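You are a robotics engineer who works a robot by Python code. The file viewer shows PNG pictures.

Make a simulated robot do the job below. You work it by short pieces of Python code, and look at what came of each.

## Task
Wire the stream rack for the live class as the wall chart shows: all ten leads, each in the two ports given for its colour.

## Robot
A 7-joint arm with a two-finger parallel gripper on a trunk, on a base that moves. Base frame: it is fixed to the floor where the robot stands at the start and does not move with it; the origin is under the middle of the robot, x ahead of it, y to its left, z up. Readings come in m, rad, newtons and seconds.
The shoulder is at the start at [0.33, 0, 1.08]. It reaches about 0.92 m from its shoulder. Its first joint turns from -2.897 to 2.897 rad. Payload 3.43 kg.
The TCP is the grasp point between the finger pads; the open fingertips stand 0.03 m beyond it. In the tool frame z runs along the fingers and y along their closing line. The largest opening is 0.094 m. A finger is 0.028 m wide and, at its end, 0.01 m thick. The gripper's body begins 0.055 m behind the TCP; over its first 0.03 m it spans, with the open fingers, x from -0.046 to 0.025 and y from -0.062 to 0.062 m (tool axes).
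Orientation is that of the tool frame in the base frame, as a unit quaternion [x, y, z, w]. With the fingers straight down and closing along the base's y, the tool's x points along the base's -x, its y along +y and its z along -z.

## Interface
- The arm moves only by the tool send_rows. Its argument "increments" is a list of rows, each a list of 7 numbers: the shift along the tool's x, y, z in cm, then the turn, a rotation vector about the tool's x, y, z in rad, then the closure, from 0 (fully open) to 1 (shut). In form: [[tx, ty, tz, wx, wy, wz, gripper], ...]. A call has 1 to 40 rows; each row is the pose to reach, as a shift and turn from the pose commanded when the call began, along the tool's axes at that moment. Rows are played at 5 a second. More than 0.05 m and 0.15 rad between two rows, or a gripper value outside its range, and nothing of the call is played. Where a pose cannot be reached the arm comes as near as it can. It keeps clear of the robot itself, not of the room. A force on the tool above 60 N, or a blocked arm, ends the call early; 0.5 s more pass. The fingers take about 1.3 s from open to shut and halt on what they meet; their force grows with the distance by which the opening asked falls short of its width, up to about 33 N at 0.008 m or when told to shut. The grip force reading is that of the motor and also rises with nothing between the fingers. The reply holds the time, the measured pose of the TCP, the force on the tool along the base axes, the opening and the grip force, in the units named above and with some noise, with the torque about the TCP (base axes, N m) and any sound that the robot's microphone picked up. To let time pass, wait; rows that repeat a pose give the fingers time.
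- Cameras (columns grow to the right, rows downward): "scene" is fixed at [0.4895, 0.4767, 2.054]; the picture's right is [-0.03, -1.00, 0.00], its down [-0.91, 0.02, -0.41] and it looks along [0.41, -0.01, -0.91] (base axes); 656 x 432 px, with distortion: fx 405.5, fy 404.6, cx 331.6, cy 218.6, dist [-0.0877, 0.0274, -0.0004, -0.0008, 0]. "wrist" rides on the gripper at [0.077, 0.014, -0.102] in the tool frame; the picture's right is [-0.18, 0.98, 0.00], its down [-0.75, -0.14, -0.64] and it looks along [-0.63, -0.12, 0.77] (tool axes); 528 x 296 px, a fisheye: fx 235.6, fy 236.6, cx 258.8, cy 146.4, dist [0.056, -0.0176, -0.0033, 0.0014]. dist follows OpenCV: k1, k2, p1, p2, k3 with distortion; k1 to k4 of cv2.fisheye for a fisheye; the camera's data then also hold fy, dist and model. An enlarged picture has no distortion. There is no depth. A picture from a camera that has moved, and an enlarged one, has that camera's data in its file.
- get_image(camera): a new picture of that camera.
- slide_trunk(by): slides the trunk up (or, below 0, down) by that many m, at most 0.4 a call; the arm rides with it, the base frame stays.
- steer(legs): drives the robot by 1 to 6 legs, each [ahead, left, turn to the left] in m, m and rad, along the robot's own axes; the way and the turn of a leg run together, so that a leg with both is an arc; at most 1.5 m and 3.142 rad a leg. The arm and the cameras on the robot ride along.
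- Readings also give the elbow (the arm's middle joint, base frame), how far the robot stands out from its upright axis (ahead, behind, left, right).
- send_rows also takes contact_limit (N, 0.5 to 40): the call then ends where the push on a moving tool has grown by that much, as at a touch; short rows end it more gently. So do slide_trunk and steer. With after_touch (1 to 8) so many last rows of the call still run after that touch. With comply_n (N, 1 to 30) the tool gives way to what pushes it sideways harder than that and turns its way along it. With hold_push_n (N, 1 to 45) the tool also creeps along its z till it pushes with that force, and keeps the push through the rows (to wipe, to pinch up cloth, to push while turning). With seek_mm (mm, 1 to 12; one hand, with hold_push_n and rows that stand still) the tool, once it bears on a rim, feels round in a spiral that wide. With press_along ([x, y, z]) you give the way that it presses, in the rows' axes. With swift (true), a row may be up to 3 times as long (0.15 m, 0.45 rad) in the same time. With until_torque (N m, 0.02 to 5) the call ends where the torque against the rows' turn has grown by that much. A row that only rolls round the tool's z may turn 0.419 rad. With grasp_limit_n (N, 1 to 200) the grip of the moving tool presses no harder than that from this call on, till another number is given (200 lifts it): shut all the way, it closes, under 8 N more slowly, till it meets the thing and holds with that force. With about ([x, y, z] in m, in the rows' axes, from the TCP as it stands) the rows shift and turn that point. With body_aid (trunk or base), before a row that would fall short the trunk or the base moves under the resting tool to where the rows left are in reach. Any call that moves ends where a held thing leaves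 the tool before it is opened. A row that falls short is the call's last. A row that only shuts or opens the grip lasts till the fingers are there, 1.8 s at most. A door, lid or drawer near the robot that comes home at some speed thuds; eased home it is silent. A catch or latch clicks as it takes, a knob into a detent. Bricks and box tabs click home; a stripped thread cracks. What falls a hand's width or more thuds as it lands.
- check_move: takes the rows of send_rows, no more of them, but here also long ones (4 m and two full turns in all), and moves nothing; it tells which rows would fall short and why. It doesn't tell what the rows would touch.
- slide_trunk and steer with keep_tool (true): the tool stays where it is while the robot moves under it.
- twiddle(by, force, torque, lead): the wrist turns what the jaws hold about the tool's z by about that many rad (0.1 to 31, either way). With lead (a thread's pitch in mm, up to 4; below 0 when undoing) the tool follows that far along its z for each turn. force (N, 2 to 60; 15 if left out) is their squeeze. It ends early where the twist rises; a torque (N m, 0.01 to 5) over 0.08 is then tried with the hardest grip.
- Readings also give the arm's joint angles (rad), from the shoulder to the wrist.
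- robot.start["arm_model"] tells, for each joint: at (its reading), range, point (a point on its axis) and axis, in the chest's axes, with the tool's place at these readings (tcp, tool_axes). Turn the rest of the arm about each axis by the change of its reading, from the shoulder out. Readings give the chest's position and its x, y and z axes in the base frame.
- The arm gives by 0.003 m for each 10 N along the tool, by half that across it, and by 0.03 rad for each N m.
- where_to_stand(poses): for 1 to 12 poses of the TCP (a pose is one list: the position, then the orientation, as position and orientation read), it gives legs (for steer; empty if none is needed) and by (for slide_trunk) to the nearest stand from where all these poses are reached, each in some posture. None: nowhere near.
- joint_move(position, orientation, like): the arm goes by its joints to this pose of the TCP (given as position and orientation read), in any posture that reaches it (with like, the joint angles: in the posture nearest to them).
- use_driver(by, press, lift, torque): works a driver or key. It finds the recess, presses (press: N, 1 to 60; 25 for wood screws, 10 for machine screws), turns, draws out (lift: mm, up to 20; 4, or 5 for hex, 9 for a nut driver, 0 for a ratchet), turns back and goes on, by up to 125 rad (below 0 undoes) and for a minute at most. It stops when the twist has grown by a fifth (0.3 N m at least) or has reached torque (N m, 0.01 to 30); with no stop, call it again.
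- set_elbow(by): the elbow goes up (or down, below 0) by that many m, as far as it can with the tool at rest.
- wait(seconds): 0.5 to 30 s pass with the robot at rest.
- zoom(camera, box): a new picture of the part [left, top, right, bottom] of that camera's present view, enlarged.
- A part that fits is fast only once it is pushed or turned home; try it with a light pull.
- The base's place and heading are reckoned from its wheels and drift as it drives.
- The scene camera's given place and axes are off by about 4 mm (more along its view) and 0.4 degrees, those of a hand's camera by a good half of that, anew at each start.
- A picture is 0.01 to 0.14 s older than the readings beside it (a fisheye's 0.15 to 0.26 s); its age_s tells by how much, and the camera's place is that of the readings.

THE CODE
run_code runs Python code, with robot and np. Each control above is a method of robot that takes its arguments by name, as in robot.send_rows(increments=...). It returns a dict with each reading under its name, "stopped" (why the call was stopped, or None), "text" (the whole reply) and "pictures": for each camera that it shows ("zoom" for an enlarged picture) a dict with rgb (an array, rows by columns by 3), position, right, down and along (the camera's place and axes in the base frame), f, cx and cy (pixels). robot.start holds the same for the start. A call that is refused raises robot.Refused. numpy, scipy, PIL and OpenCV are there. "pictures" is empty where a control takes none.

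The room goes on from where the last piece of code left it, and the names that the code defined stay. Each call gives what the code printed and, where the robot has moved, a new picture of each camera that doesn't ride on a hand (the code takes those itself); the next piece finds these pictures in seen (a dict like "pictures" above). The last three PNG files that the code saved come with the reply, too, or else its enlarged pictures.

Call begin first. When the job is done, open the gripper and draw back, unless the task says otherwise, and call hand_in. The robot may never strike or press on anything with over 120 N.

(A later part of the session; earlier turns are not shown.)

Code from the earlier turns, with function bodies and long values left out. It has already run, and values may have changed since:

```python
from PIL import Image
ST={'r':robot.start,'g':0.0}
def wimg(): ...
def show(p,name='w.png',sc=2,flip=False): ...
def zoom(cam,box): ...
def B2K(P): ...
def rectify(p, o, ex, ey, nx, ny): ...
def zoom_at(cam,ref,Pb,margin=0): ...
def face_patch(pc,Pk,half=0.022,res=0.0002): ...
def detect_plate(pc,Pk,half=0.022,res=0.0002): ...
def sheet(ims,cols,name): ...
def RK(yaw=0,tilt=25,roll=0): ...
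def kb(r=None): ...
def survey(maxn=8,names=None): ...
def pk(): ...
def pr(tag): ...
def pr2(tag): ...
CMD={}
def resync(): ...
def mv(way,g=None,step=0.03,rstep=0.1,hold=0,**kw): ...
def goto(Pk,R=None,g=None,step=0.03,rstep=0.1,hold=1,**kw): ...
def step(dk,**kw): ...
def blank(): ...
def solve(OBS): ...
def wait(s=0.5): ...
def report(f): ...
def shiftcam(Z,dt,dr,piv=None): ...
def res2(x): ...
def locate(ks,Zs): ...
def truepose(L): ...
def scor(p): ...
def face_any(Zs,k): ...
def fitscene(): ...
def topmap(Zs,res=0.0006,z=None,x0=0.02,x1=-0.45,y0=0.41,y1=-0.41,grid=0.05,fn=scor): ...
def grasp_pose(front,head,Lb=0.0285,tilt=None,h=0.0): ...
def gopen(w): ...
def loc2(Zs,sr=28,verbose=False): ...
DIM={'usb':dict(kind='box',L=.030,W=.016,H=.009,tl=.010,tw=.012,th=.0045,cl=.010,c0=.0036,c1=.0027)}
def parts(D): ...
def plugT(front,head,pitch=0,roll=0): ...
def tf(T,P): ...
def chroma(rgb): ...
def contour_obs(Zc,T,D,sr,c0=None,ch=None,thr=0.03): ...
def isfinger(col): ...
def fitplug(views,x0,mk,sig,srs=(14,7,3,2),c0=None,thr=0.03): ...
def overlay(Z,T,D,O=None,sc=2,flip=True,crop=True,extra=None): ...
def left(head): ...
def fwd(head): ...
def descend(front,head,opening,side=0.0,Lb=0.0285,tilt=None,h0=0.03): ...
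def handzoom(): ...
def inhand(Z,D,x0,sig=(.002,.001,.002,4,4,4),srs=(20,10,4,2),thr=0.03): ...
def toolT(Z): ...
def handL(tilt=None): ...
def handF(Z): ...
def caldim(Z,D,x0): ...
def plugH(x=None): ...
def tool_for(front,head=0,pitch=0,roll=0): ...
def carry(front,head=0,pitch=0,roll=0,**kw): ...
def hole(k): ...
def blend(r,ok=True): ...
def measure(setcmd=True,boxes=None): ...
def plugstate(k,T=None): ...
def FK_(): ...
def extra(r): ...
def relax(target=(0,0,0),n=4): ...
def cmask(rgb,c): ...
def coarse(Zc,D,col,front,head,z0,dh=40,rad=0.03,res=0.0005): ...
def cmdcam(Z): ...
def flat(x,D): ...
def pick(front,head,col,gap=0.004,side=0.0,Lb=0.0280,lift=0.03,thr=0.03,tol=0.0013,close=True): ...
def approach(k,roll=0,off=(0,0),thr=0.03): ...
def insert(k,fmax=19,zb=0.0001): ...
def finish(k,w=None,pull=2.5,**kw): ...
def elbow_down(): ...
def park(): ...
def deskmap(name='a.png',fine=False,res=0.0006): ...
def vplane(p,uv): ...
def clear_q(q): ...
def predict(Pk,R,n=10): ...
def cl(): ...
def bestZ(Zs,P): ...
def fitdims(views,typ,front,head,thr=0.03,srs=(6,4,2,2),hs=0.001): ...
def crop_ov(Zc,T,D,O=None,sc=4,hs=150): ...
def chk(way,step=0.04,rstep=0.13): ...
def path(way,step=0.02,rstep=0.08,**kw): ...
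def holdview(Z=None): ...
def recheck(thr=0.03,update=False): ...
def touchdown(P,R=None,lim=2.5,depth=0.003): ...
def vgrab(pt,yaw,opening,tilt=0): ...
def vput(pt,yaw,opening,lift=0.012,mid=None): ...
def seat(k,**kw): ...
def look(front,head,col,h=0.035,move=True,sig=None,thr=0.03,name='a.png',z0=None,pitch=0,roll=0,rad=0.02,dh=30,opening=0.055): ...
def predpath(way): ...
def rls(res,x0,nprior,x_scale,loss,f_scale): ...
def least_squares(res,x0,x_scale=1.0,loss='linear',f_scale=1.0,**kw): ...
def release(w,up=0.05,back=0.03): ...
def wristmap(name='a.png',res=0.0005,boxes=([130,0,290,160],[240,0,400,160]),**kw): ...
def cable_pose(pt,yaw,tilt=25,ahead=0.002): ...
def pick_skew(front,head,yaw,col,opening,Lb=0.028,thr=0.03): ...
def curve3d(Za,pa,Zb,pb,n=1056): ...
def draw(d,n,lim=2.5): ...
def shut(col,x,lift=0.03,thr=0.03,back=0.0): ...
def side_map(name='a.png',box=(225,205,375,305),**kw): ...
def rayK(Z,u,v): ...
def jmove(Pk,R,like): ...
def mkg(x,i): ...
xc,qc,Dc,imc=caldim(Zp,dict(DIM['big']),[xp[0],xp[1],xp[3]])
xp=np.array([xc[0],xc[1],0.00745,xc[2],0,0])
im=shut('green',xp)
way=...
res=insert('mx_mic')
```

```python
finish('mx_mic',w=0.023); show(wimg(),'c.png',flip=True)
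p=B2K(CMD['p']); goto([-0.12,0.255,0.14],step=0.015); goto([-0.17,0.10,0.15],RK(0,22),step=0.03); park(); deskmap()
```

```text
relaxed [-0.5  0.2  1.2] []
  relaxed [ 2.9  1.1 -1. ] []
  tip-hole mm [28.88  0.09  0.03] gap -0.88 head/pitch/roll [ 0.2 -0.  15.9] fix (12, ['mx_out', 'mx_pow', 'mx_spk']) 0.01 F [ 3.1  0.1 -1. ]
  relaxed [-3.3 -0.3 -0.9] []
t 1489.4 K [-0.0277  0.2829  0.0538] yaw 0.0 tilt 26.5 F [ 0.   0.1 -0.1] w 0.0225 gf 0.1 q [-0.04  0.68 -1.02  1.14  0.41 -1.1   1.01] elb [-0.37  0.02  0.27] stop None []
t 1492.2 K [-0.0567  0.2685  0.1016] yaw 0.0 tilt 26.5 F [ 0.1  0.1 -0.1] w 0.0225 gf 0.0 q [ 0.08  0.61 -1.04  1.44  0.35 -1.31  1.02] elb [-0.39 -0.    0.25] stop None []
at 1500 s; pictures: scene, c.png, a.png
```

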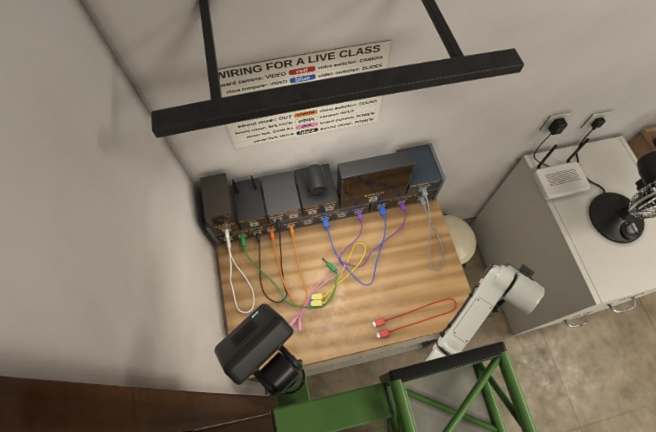

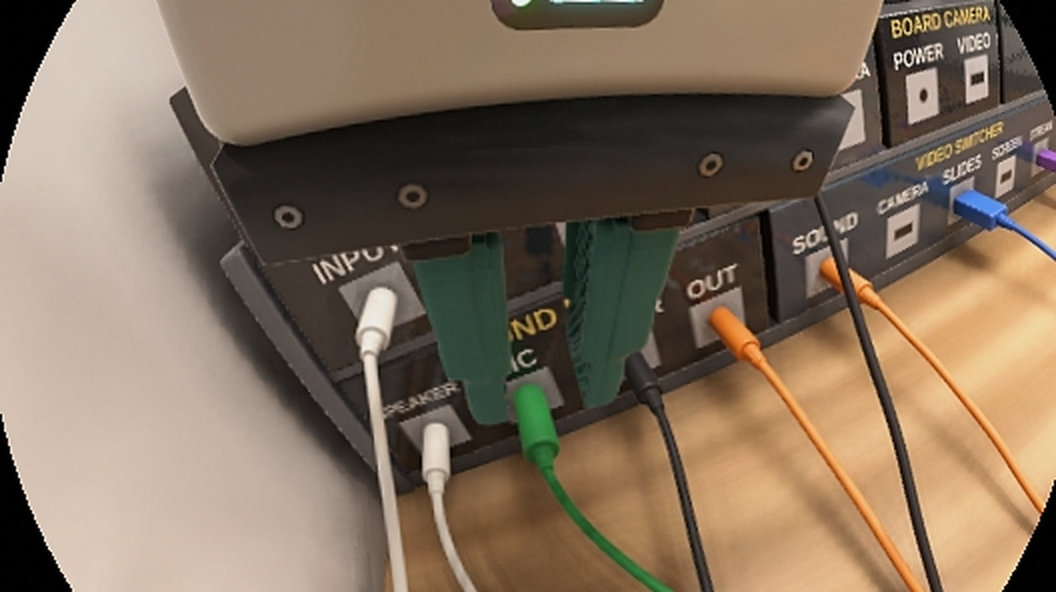

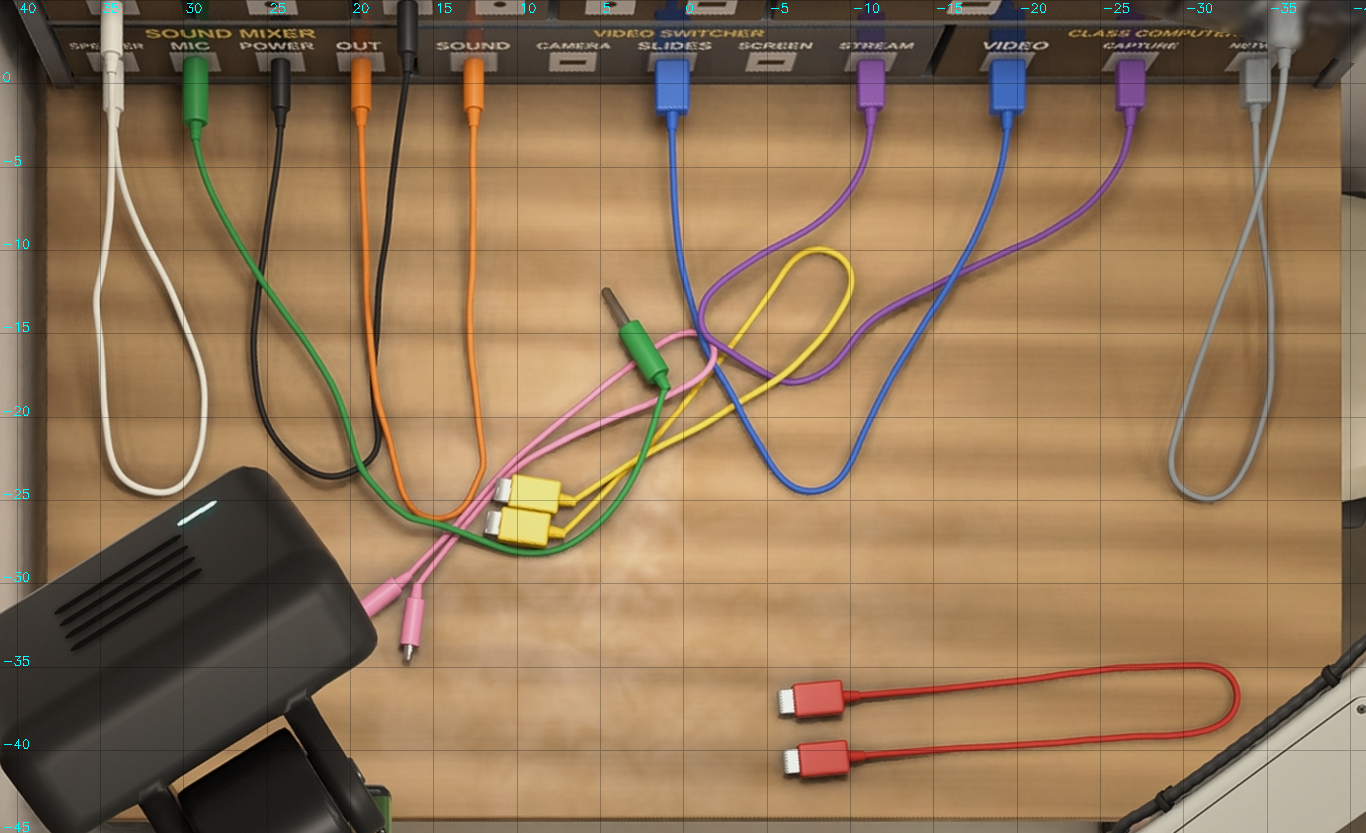

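```python
goto([-0.25,-0.15,0.16],RK(0,25),step=0.04,rstep=0.12); goto([-0.19,0.01,0.12],RK(30,22),step=0.03)
xl=look([-0.147,0.033],32,'green',opening=0.035,rad=0.01,dh=15,h=0.045,sig=[.003,.003,.002,5,6,.01]); print(xl); show(wimg(),'b.png',flip=True)
```

```text
look score 0.81 front [-0.1458  0.0356] z-flat -1.8 mm head/pitch/roll [ 29.5 -10.2  -0. ] (152, 0.21, 0.97)
[ -0.1458   0.0356   0.0008  29.5089 -10.1536  -0.0021]
at 1506 s; pictures: scene, a.png, b.png
```

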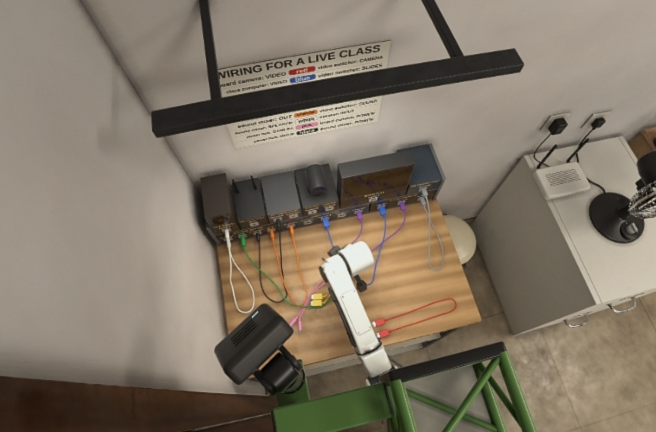

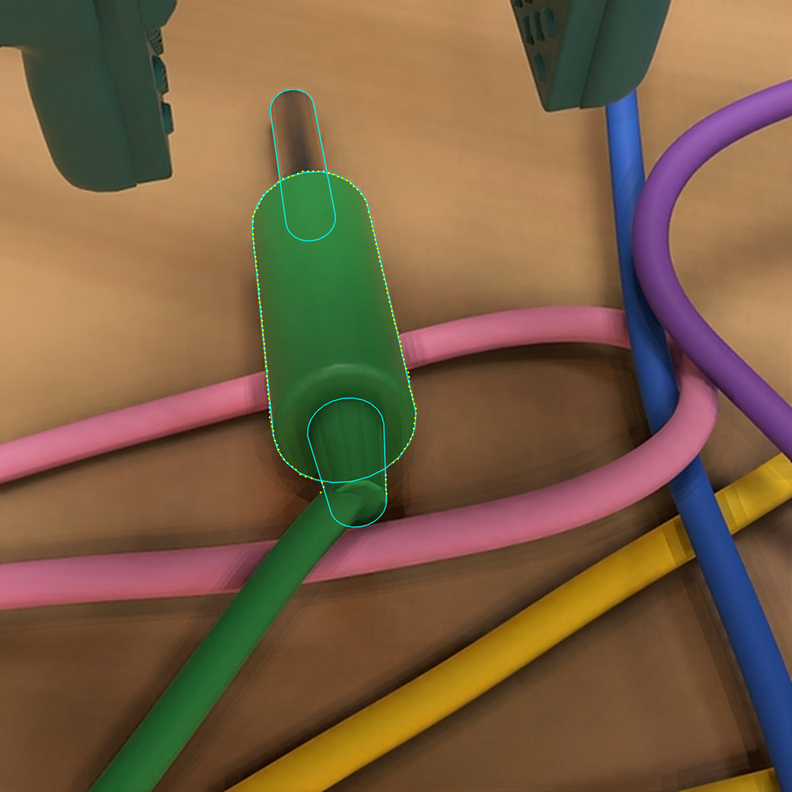

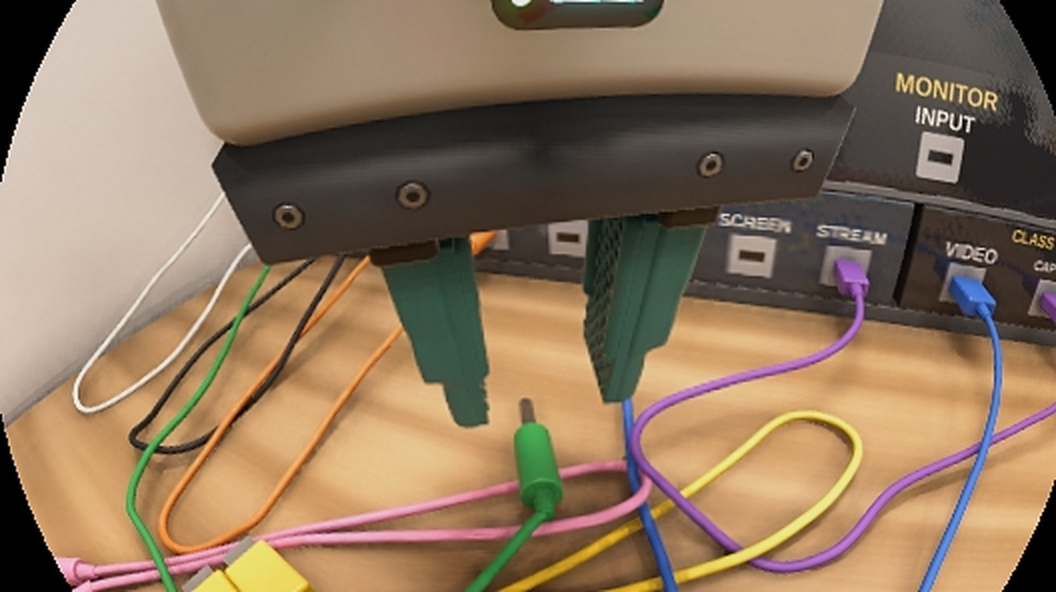

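```python
fr,hd=flat(xl,DIM['big']); fr=(fr+xl[:2])/2
P,R=grasp_pose(fr,29.5,Lb=0.011,tilt=12)
goto(P+[0,0,0.03],R,g=gopen(0.022),hold=3); touchdown(P,R); kb(); dz=pk()-P; print(dz.round(4)); wait(0.5); show(zoom('wrist',[190,10,330,150]),'a.png',sc=1,flip=True)
if dz[2]<0.002:
    step([0,0,0],g=1.0,hold=3); wait(0.7); kb(); z=B2K(CMD['p'])[2]; p=B2K(CMD['p'])
    path([(p+[0,0,0.02],R),(np.array([-0.17,0.04,0.12]),RK(25,22)),(np.array([-0.15,0.08,0.20]),RK(10,22)),(np.array([-0.09,0.085,0.19]),RK(-5,22)),(np.array([-0.075,0.078,0.05]),RK(-15,22))],step=0.012); wait(0.5); kb(); show(wimg(),'b.png',flip=True)
```

```text
t 1510.6 K [-0.1488  0.0334  0.0268] yaw 29.6 tilt 12.1 F [-0.1 -0.1  1.1] w 0.0214 gf 0.2 q [ 0.55  0.2  -0.9   1.69  0.19 -1.61 -0.13] elb [-0.52 -0.04  0.18] stop None []
[ 0.0009 -0.0001 -0.0007]
t 1513.6 K [-0.1487  0.0335  0.0268] yaw 29.6 tilt 12.0 F [-0.3  0.3  1. ] w 0.0137 gf 32.5 q [ 0.55  0.2  -0.9   1.69  0.19 -1.61 -0.13] elb [-0.52 -0.04  0.18] stop None []
t 1523.1 K [-0.0747  0.0782  0.0502] yaw -15.1 tilt 21.9 F [-0.1 -0.3 -0.1] w 0.0137 gf 32.6 q [ 0.26  0.37 -0.87  1.49 -0.01 -1.48  0.87] elb [-0.45 -0.03  0.21] stop None []
at 1523 s; pictures: scene, a.png, b.png
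```

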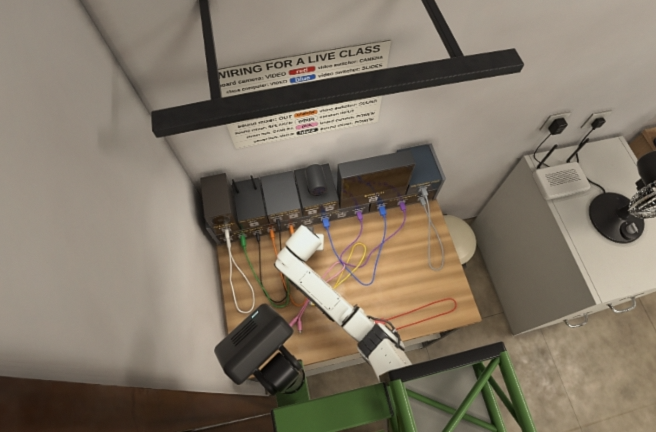

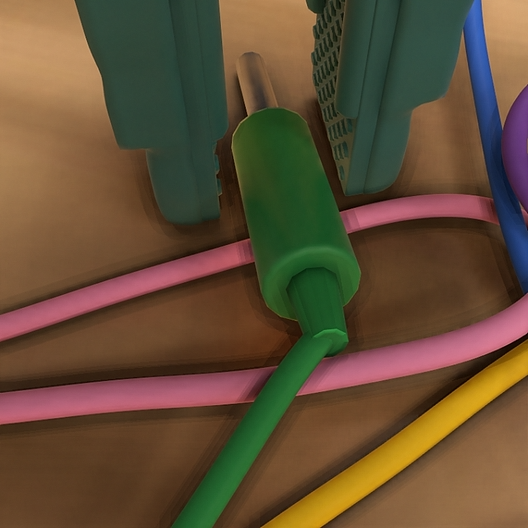

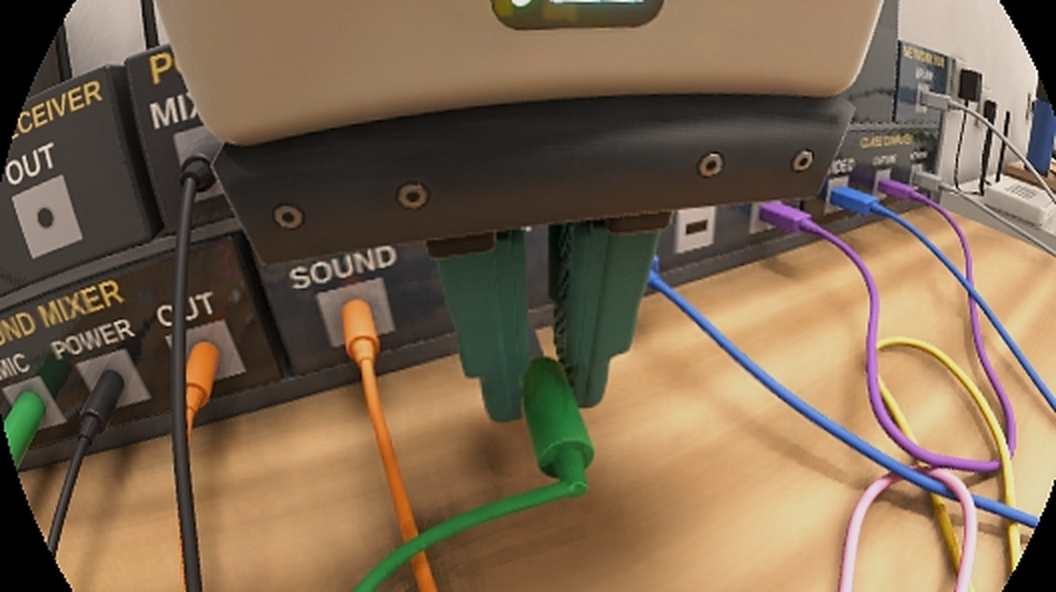

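```python
goto([-0.092,0.058,0.045],RK(-45,22),step=0.008,rstep=0.07); goto([-0.092,0.058,0.024],step=0.002,contact_limit=2.5,hold=0); wait(0.5); kb()
step([0,0,0],g=gopen(0.021),hold=3); wait(1.5); step([0,0,0.03],step=0.008)
xl=look([-0.0855,0.0515],-45,'green',opening=0.04,rad=0.015,dh=30,h=0.045); fr,hd=flat(xl,DIM['big']); print(fr,hd)
```

```text
t 1528.5 K [-0.0918  0.0582  0.0275] yaw -44.9 tilt 21.9 F [-0.2  0.4  1.7] w 0.0137 gf 32.8 q [ 0.15  0.36 -0.78  1.38 -0.12 -1.57  1.38] elb [-0.46 -0.02  0.21] stop None []
look score 0.62 front [-0.0655  0.0419] z-flat -0.0 mm head/pitch/roll [-41.1   4.5   0. ] (109, 0.24, 0.85)
[-0.0655  0.0419] -41.13268864994322
at 1534 s; pictures: scene, a.png
```

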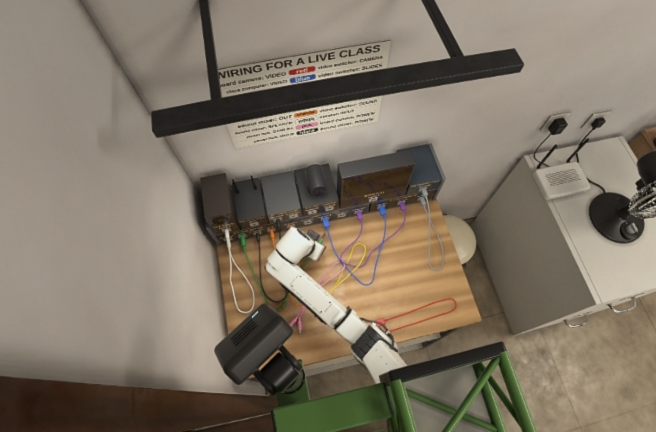

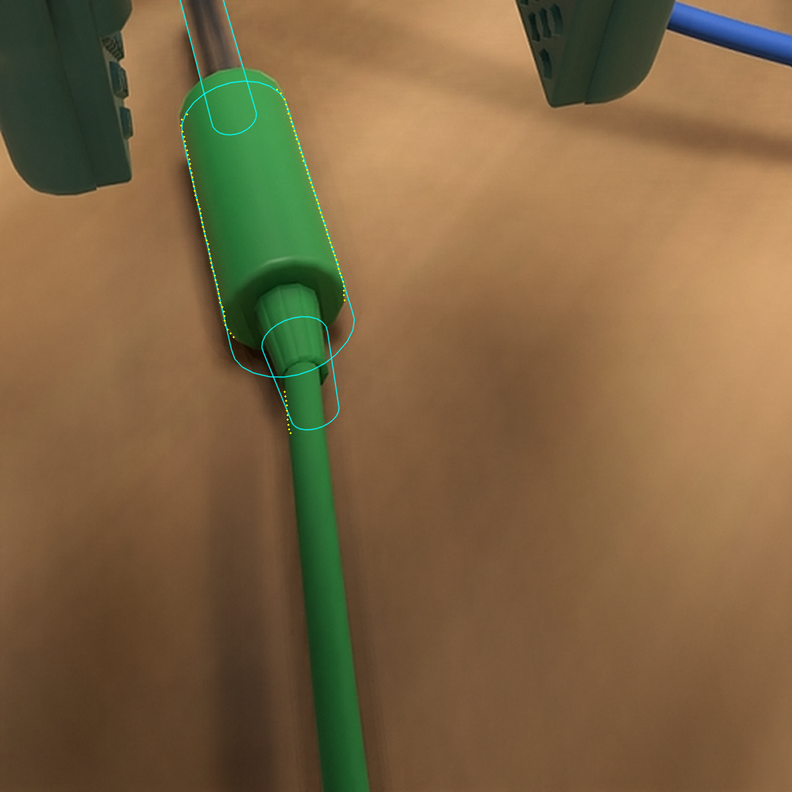

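```python
xl=look([-0.0625,0.039],-42,'green',opening=0.04,rad=0.01,dh=15,h=0.045,name='c.png'); fr,hd=flat(xl,DIM['big']); print(fr,hd)
if abs(xl[4])<2.5: pick(fr,hd,'green',gap=0.004,Lb=0.031)
```

```text
look score 0.89 front [-0.0633  0.0395] z-flat -0.1 mm head/pitch/roll [-41.7  -0.1  -0. ] (187, 0.3, 0.98)
[-0.0634  0.0396] -41.70108996384945
t 1540.0 K [-0.0851  0.0596  0.0289] yaw -42.1 tilt 21.9 F [-0.6  0.4  1.4] w 0.0227 gf 0.0 q [ 0.14  0.37 -0.76  1.36 -0.12 -1.54  1.32] elb [-0.45 -0.02  0.21] stop None []
above touch height by [0.0001 0.0005 0.0006]
astride [31.1  0.2  7.5] [ 0.5 -0.  -0. ] (180, 0.28, 0.84)
t 1541.9 K [-0.085   0.0595  0.0289] yaw -41.6 tilt 22.0 F [ 0.1 -0.3  1.1] w 0.0135 gf 33.1 q [ 0.14  0.37 -0.76  1.36 -0.12 -1.54  1.31] elb [-0.45 -0.02  0.21] stop None []
t 1543.7 K [-0.085   0.0595  0.0576] yaw -41.6 tilt 21.8 F [-0.  -0.4  0.2] w 0.0135 gf 32.9 q [ 0.14  0.38 -0.74  1.45 -0.12 -1.63  1.29] elb [-0.45 -0.02  0.21] stop None []
held [31.2 -0.6  7.4] [0.3 0.1 0. ] (112, 0.44, 0.83)
at 1544 s; pictures: scene, c.png, a.png
```

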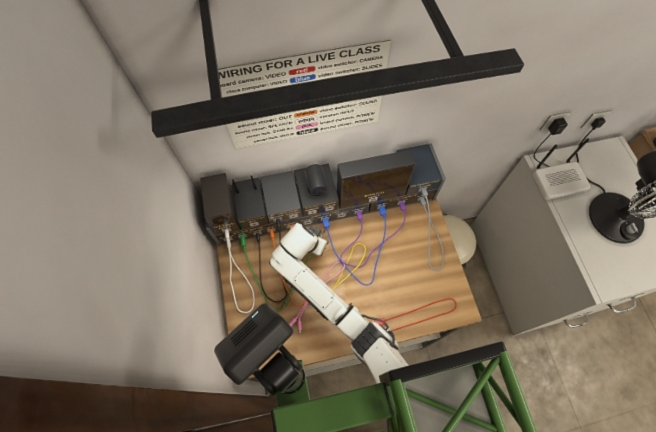

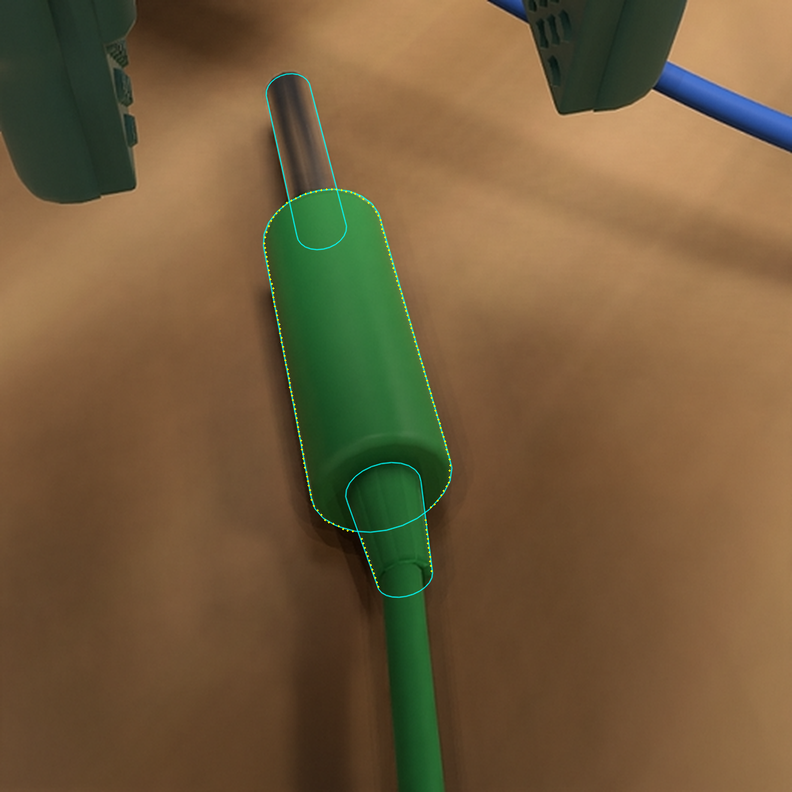

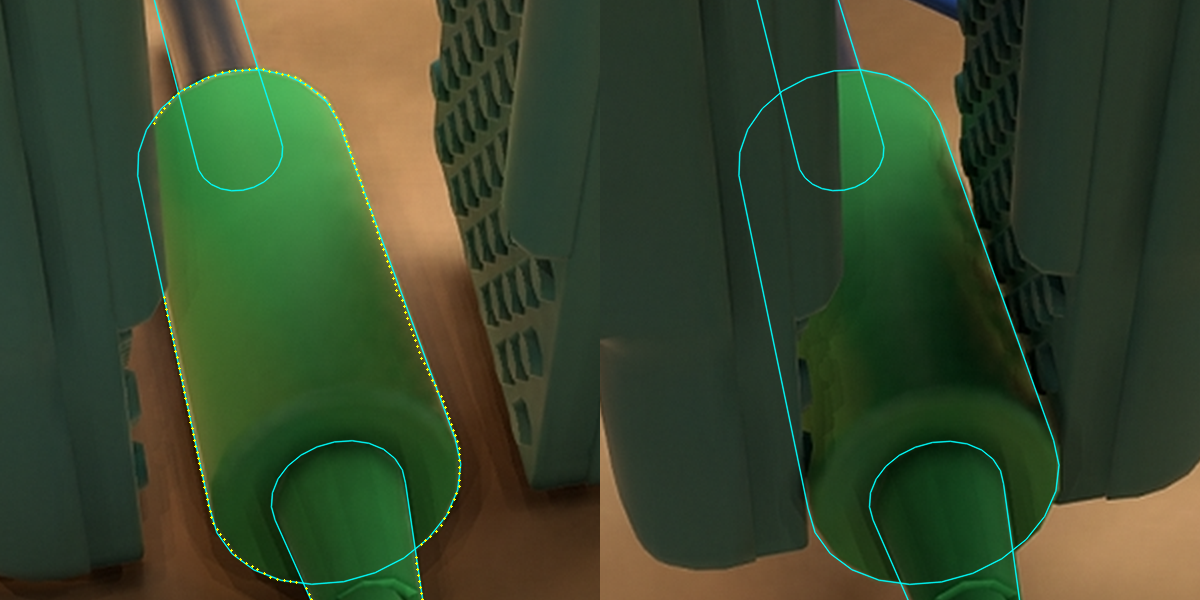

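```python
way=[tool_for([-0.08,0.06,0.09],-30,0,0),tool_for([-0.085,0.11,0.165],-10,0,4),tool_for([-0.085,0.237,0.165],0,0,6),tool_for([-0.06,0.237,0.11],0,0,6)]
predpath(way+[tool_for([0,0.237,0.101],0,0,6)]); print(chk(way))
if path(way,step=0.012): kb(); cl(); approach('mic_out',roll=6); show(wimg(),'b.png',flip=True)
```

```text
[-0.105  0.075  0.116] [ 0.17  0.34 -0.77  1.68 -0.11 -1.76  1.07] 0.0 [0.18  0.236 0.338 0.135]
   [-0.114  0.114  0.191] [ 0.18  0.38 -0.78  1.91  0.05 -1.86  0.81] 0.0 [0.179 0.218 0.34  0.135]
   [-0.114  0.235  0.191] [-0.02  0.5  -0.83  1.78  0.15 -1.78  0.91] 0.0 [0.089 0.106 0.309 0.143]
   [-0.089  0.235  0.136] [-0.01  0.49 -0.84  1.6   0.14 -1.6   0.89] 0.0 [0.088 0.106 0.309 0.16 ]
   [-0.029  0.235  0.127] [-0.05  0.63 -0.82  1.36  0.23 -1.47  0.87] 0.0 [0.087 0.106 0.301 0.164]
('every row is in reach', 11)
t 1551.7 K [-0.0896  0.236   0.1335] yaw 0.2 tilt 22.9 F [ 0.2 -0.   0. ] w 0.0135 gf 32.6 q [-0.01  0.49 -0.84  1.6   0.14 -1.6   0.89] elb [-0.42  0.01  0.23] stop None []
clear wrist/body/elbow/elbow-z [0.088 0.106 0.31  0.161]
  tip-hole mm [-14.45  -0.32   0.04] gap 42.45 head/pitch/roll [0.2 0.2 6.1] fix (33, ['hub_cam', 'hub_mix', 'mic_out', 'mx_mic', 'mx_out', 'mx_pow', 'mx_spk', 'spk_in', 'sw_snd']) 0.029 F [ 0.2  0.1 -0.1]
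  in hand [31.1 -0.8  7.4] [-0.   0.1  0. ] (83, 0.35, 0.86)
  tip-hole mm [-2.94 -0.68  0.52] gap 30.94 head/pitch/roll [-0.3  0.2  6.1] fix (36, ['hub_cam', 'hub_mix', 'mic_out', 'mx_mic', 'mx_out', 'mx_pow', 'mx_spk', 'spk_in', 'sw_snd']) 0.031 F [ 0.   0.1 -0.4]
  tip-hole mm [-1.49  0.61 -0.32] gap 29.49 head/pitch/roll [ 0.2 -0.5  5.7] fix (36, ['hub_cam', 'hub_mix', 'mic_out', 'mx_mic', 'mx_out', 'mx_pow', 'mx_spk', 'spk_in', 'sw_snd']) 0.033 F [ 0.3 -0.1  0.3]
  tip-hole mm [-1.41  0.11 -0.51] gap 29.40 head/pitch/roll [-0.3  0.1  6.1] fix (35, ['hub_cam', 'hub_mix', 'mic_out', 'mx_mic', 'mx_out', 'mx_pow', 'mx_spk', 'spk_in', 'sw_snd']) 0.032 F [ 0.1  0.1 -0.7]
  tip-hole mm [-1.42 -0.35  0.04] gap 29.42 head/pitch/roll [0.2 0.1 6.1] fix (36, ['hub_cam', 'hub_mix', 'mic_out', 'mx_mic', 'mx_out', 'mx_pow', 'mx_spk', 'spk_in', 'sw_snd']) 0.033 F [ 0.3  0.4 -0.1]
at 1558 s; pictures: scene, a.png, b.png
```

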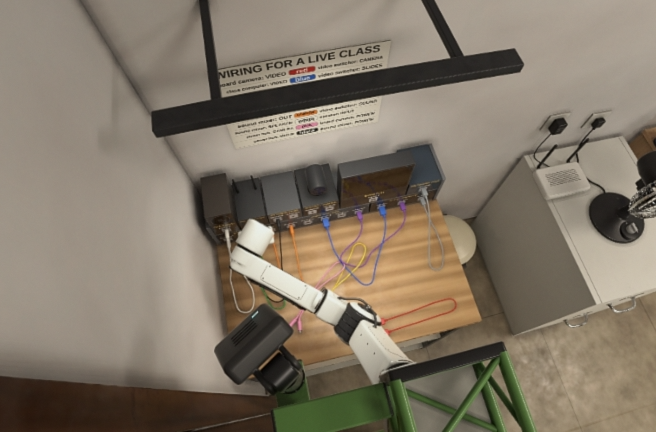

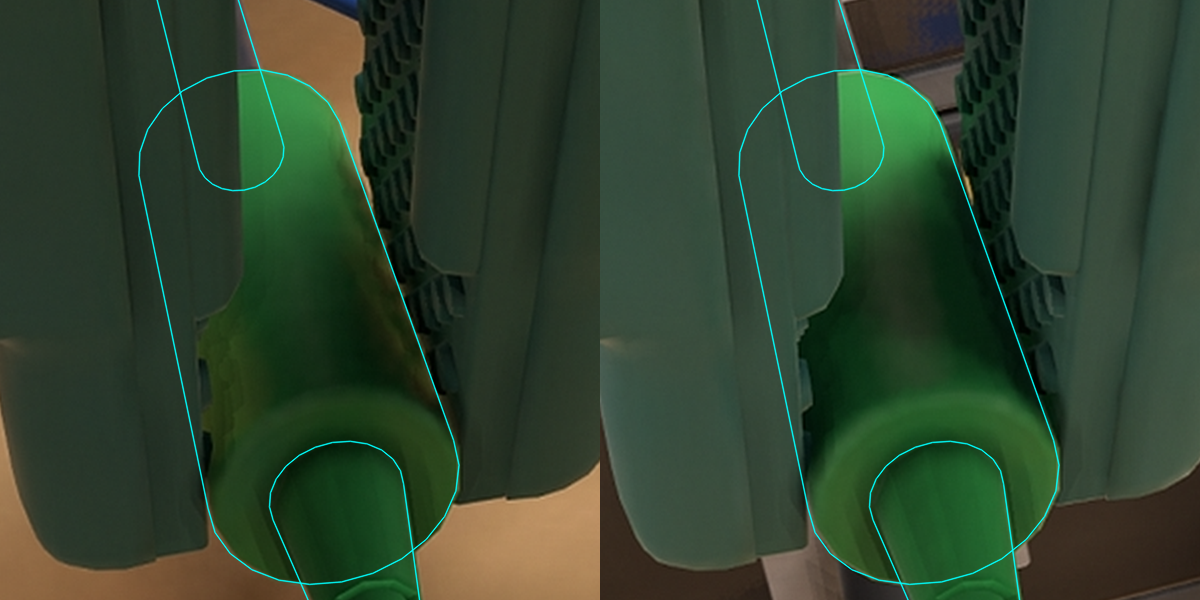

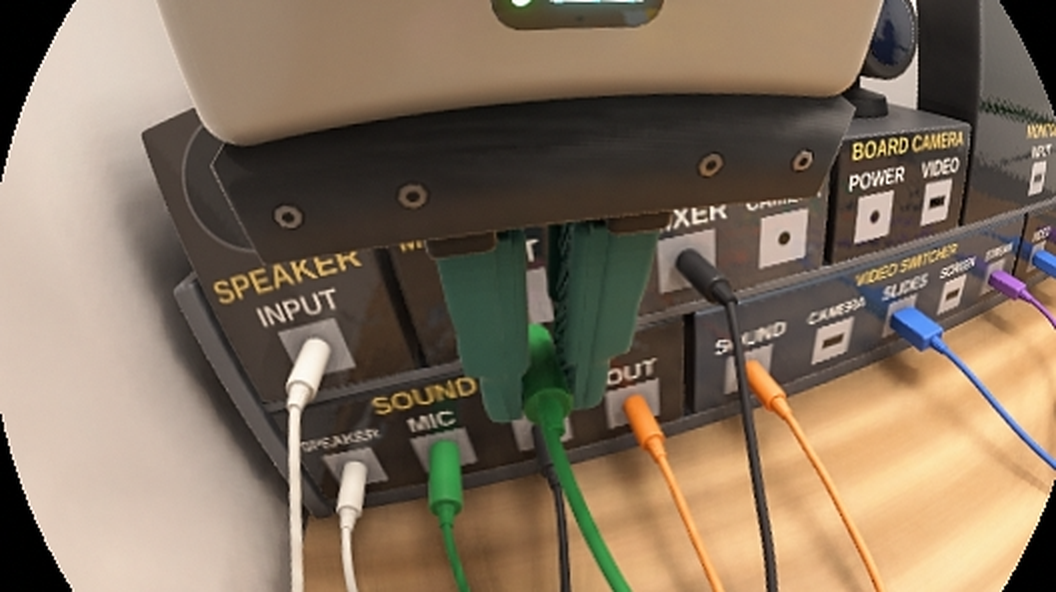

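```python
ok=seat('mic_out',w=0.024); print(ok); show(wimg(),'c.png',flip=True)
if ok: goto([-0.12,0.22,0.19],step=0.015); goto([-0.18,0.08,0.17],RK(0,25),step=0.03); park(); deskmap()
```

```text
tip-hole mm [10.86  0.21  0.15] gap 17.14 head/pitch/roll [0.2 0.1 5.6] fix (36, ['hub_mix', 'mic_out', 'mx_mic', 'mx_out', 'mx_pow', 'mx_spk', 'spk_in', 'sw_snd']) 0.025 F [-4.6 -0.5  2.8]
  log [[0.6, -0.1, -0.4], [-0.1, 0.0, -0.4], [-0.8, -0.3, 1.2], [-0.5, -0.7, 1.0], [-0.6, -1.3, 1.0], [-0.5, -1.5, 1.0], [-0.8, -1.1, 1.4], [-2.7, -1.8, 1.5], [-4.7, -1.3, 3.0], [-2.4, -1.2, 1.1], [-2.8, -1.6, 1.2], [-2.8, -1.1, 1.2], [-5.8, -1.6, 2.4], [-8.1, -1.1, 4.0], [-9.2, -1.7, 3.2], [-9.5, -2.1, 4.6], [-8.9, -1.8, 2.4], [-9.1, -1.7, 2.9], [-9.2, -1.6, 3.5], [-9.1, -1.8, 2.9], ([-9.0, -0.5, 2.6], ['heard: snap']), [-9.4, -1.2, 4.2], [-13.0, -2.5, 3.5], [-15.7, -2.8, 5.6], [-18.8, -3.0, 6.4]]
  tip-hole mm [28.82  0.27 -0.05] gap -0.82 head/pitch/roll [ 0.1 -0.5  5.4] fix (38, ['hub_mix', 'mx_mic', 'mx_out', 'mx_pow', 'mx_spk', 'spk_in', 'sw_snd']) 0.03 F [-18.8  -2.8   6.1]
  in hand [31.1 -0.8  7.5] [-0.1  0.2  0. ] (74, 0.29, 0.85)
(['heard: snap'], np.float64(0.0008179774044310625))
  relaxed [-1.   0.  -1.7] []
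  relaxed [ 2.7 -0.1 -1.8] []
  tip-hole mm [28.78  0.18  0.11] gap -0.78 head/pitch/roll [0.1 0.  5.6] fix (38, ['hub_mix', 'mx_mic', 'mx_out', 'mx_pow', 'mx_spk', 'spk_in', 'sw_snd']) 0.03 F [ 2.5 -0.1 -2.2]
  relaxed [-1.  -0.7  0.5] []
t 1594.3 K [-0.0276  0.2343  0.1259] yaw 0.2 tilt 22.6 F [ 0.5  0.1 -0.3] w 0.0237 gf 0.0 q [-0.06  0.64 -0.8   1.34  0.22 -1.47  0.86] elb [-0.37  0.02  0.26] stop None []
t 1596.9 K [-0.0579  0.2306  0.1767] yaw 0.2 tilt 22.6 F [-0.4 -0.  -0.1] w 0.0237 gf 0.2 q [-0.02  0.61 -0.81  1.57  0.22 -1.66  0.88] elb [-0.39  0.01  0.25] stop None []
True
at 1604 s; pictures: scene, b.png, c.png, a.png
```

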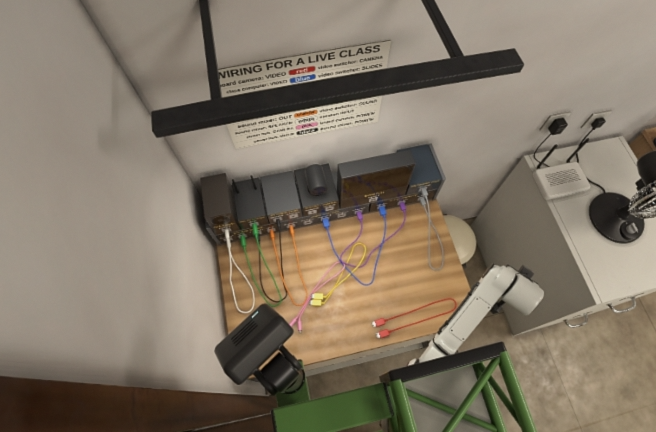

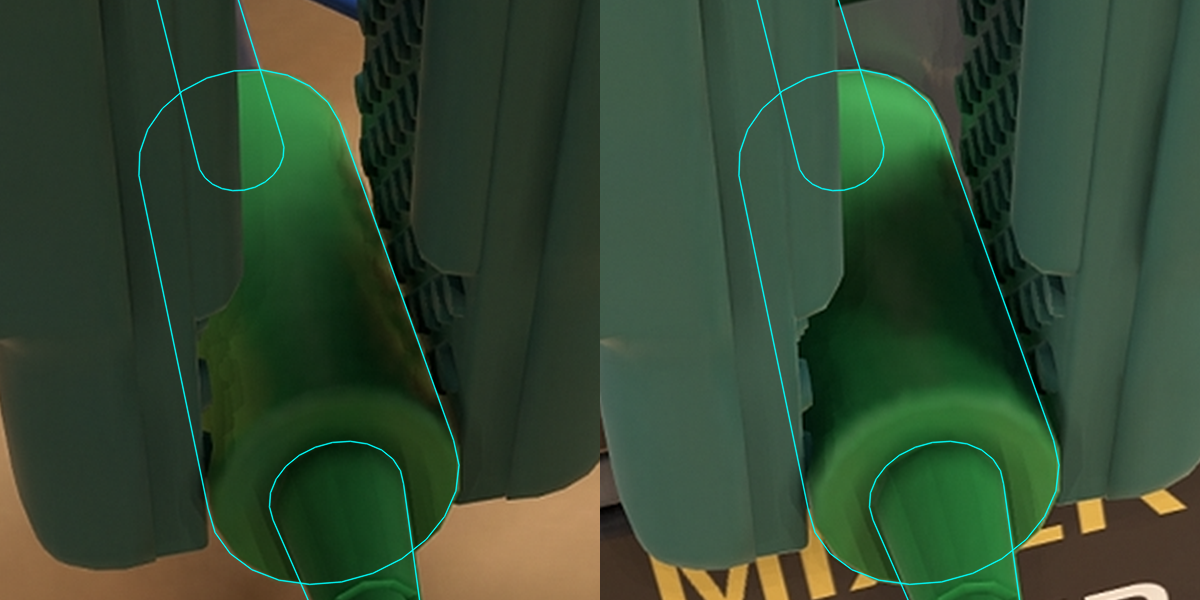

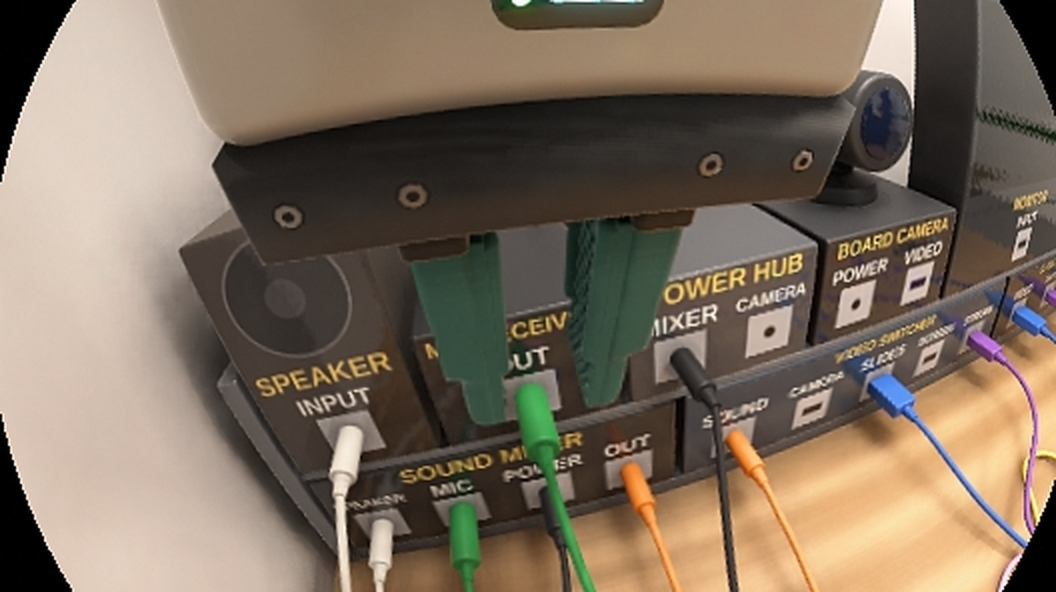

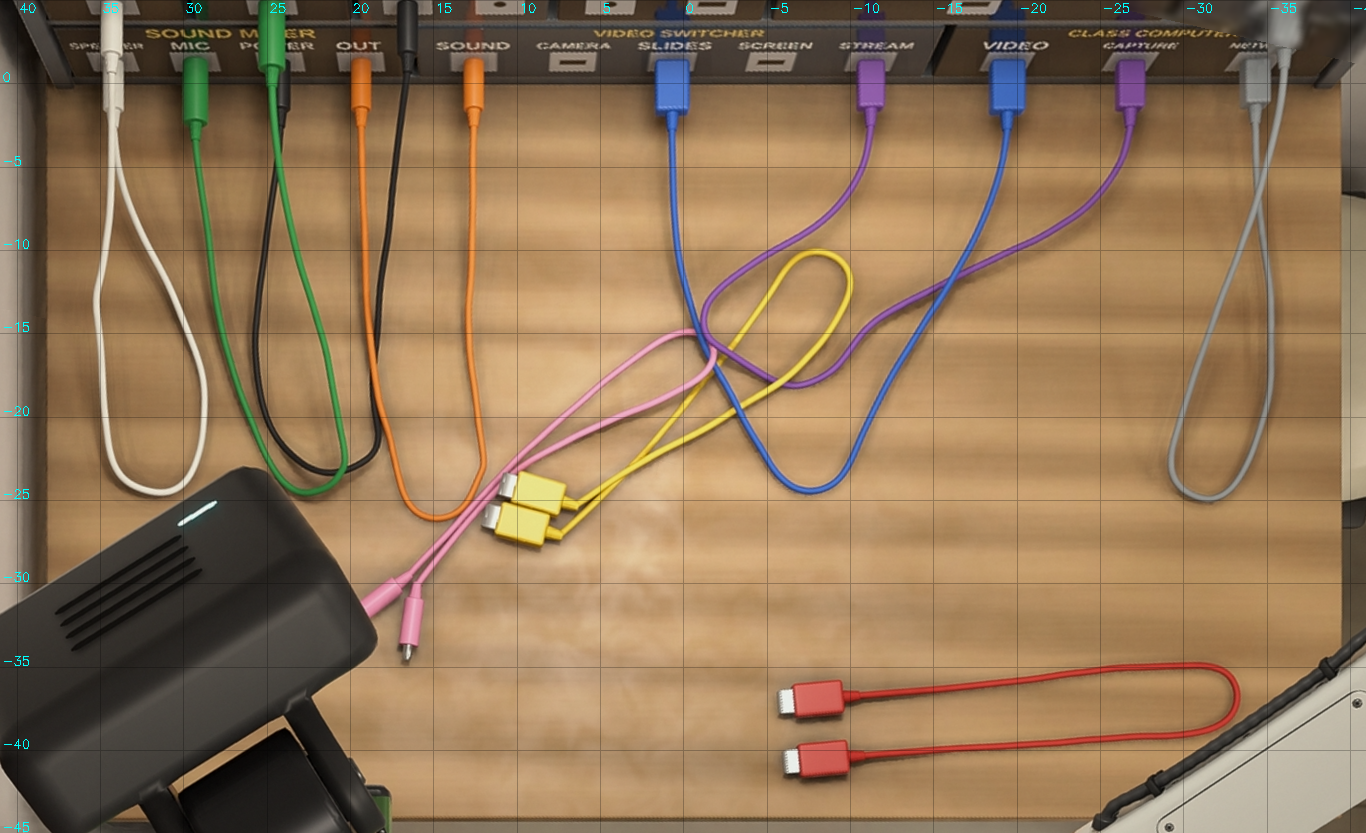

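```python
P,R=cable_pose([-0.108,-0.095],50,35)
way=[(np.array([-0.25,-0.22,0.16]),RK(0,32)),(P+[-0.02,0,0.09],R),(P+[0,0,0.04],R)]
print(chk(way)); path(way,step=0.03,rstep=0.11); step([0,0,0],g=gopen(0.012),hold=3); wait(0.7); kb()
w=wristmap('a.png',res=0.0002,x0=-0.05,x1=-0.18,y0=-0.02,y1=-0.16,grid=0.01); show(w,'b.png',flip=True)
Zs_=zoom('scene',[335,228,385,268]); Image.fromarray(topmap([Zs_],res=0.0002,x0=-0.05,x1=-0.18,y0=-0.02,y1=-0.16,grid=0.01)).save('c.png')
```

```text
('every row is in reach', 16)
t 1612.0 K [-0.1125 -0.1022  0.0694] yaw 50.1 tilt 34.9 F [-0.2  0.  -0.3] w 0.0116 gf 0.0 q [ 0.67  0.25 -0.5   1.69  0.64 -1.56 -0.94] elb [-0.51 -0.08  0.2 ] stop None []
at 1612 s; pictures: scene, a.png, b.png, c.png
```

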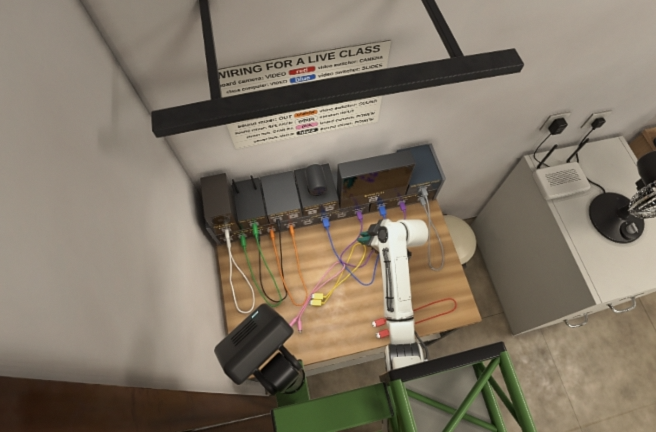

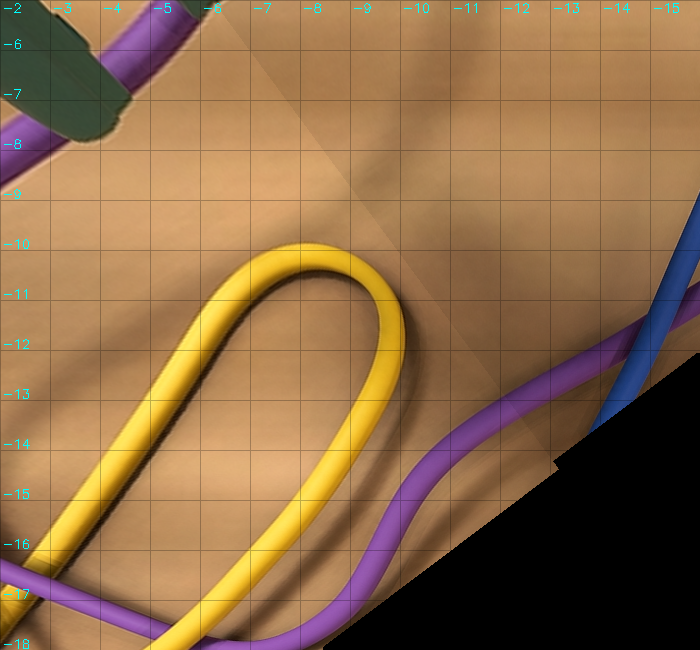

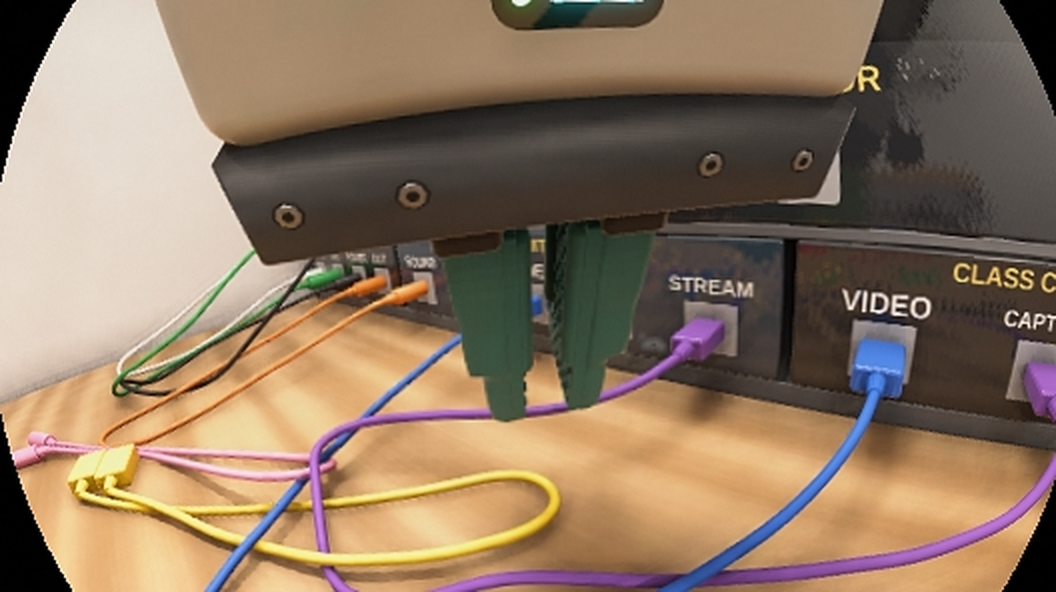

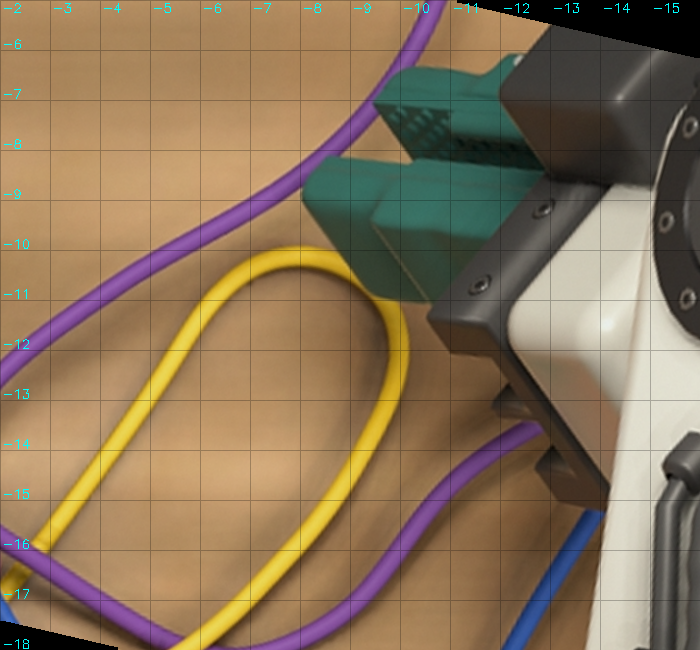

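```python
P,R=cable_pose([-0.1062,-0.0938],50,33)
goto(P+[-0.006,-0.008,0.025],R); goto(P+[-0.002,-0.003,0.012],R,step=0.006); touchdown(P,R); kb(); dz=(pk()-P); print(dz.round(4)); wait(0.5); show(zoom('wrist',[190,20,330,150]),'b.png',sc=1,flip=True)
if dz[2]<0.0015:
    step([0,0,0],g=1.0,hold=3); wait(0.7); kb()
    if ST['r']['gripper_width']>0.001:
        draw([-0.008,-0.015,0.02],2); draw([0,-0.06,0.04],4); draw([0,-0.07,0.05],5)
        side_map('a.png',box=(280,205,450,325),y1=-0.35,y0=0.2,x0=0.02,x1=-0.42)
```

```text
t 1617.4 K [-0.1094 -0.0996  0.0286] yaw 50.1 tilt 33.0 F [-0.2  0.4  1.2] w 0.0116 gf 0.5 q [ 0.65  0.25 -0.51  1.57  0.6  -1.46 -0.98] elb [-0.51 -0.08  0.19] stop None []
[ 0.001  -0.0007  0.0006]
t 1620.3 K [-0.1097 -0.0998  0.0286] yaw 50.0 tilt 32.8 F [-0.4 -0.7  1.2] w 0.0029 gf 34.0 q [ 0.64  0.25 -0.51  1.57  0.6  -1.47 -0.97] elb [-0.5  -0.08  0.19] stop None []
[-0.4  0.   0.5] [] [-0.5  0.2  0.3] [] 
t 1622.6 K [-0.1187 -0.1133  0.047 ] yaw 50.0 tilt 32.9 F [ 0.1 -0.1 -0. ] w 0.0029 gf 33.1 q [ 0.67  0.25 -0.49  1.64  0.61 -1.54 -0.98] elb [-0.51 -0.08  0.19] stop None []
[-0.2  0.3 -0.1] [] [-0.5 -0.   0.1] [] [-0.2 -0.1  0. ] [] [-0.3 -0.2  0.4] [] 
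t 1627.6 K [-0.1182 -0.1727  0.0875] yaw 50.0 tilt 33.0 F [-0.2 -0.2 -0.4] w 0.0029 gf 32.6 q [ 0.73  0.33 -0.43  1.64  0.67 -1.67 -1.02] elb [-0.49 -0.11  0.2 ] stop None []
[-0.2 -0.2  0.2] [] [-0.1 -0.4 -0.1] [] [ 0. -0.  0.] [] [ 0.   0.  -0.2] [] [ 0.2  0.5 -0.2] [] 
t 1633.9 K [-0.1192 -0.2428  0.1367] yaw 49.9 tilt 32.8 F [ 0.2  0.1 -0.1] w 0.0029 gf 32.9 q [ 0.8   0.46 -0.38  1.6   0.74 -1.79 -1.06] elb [-0.47 -0.15  0.23] stop None []
at 1634 s; pictures: scene, b.png, a.png
```

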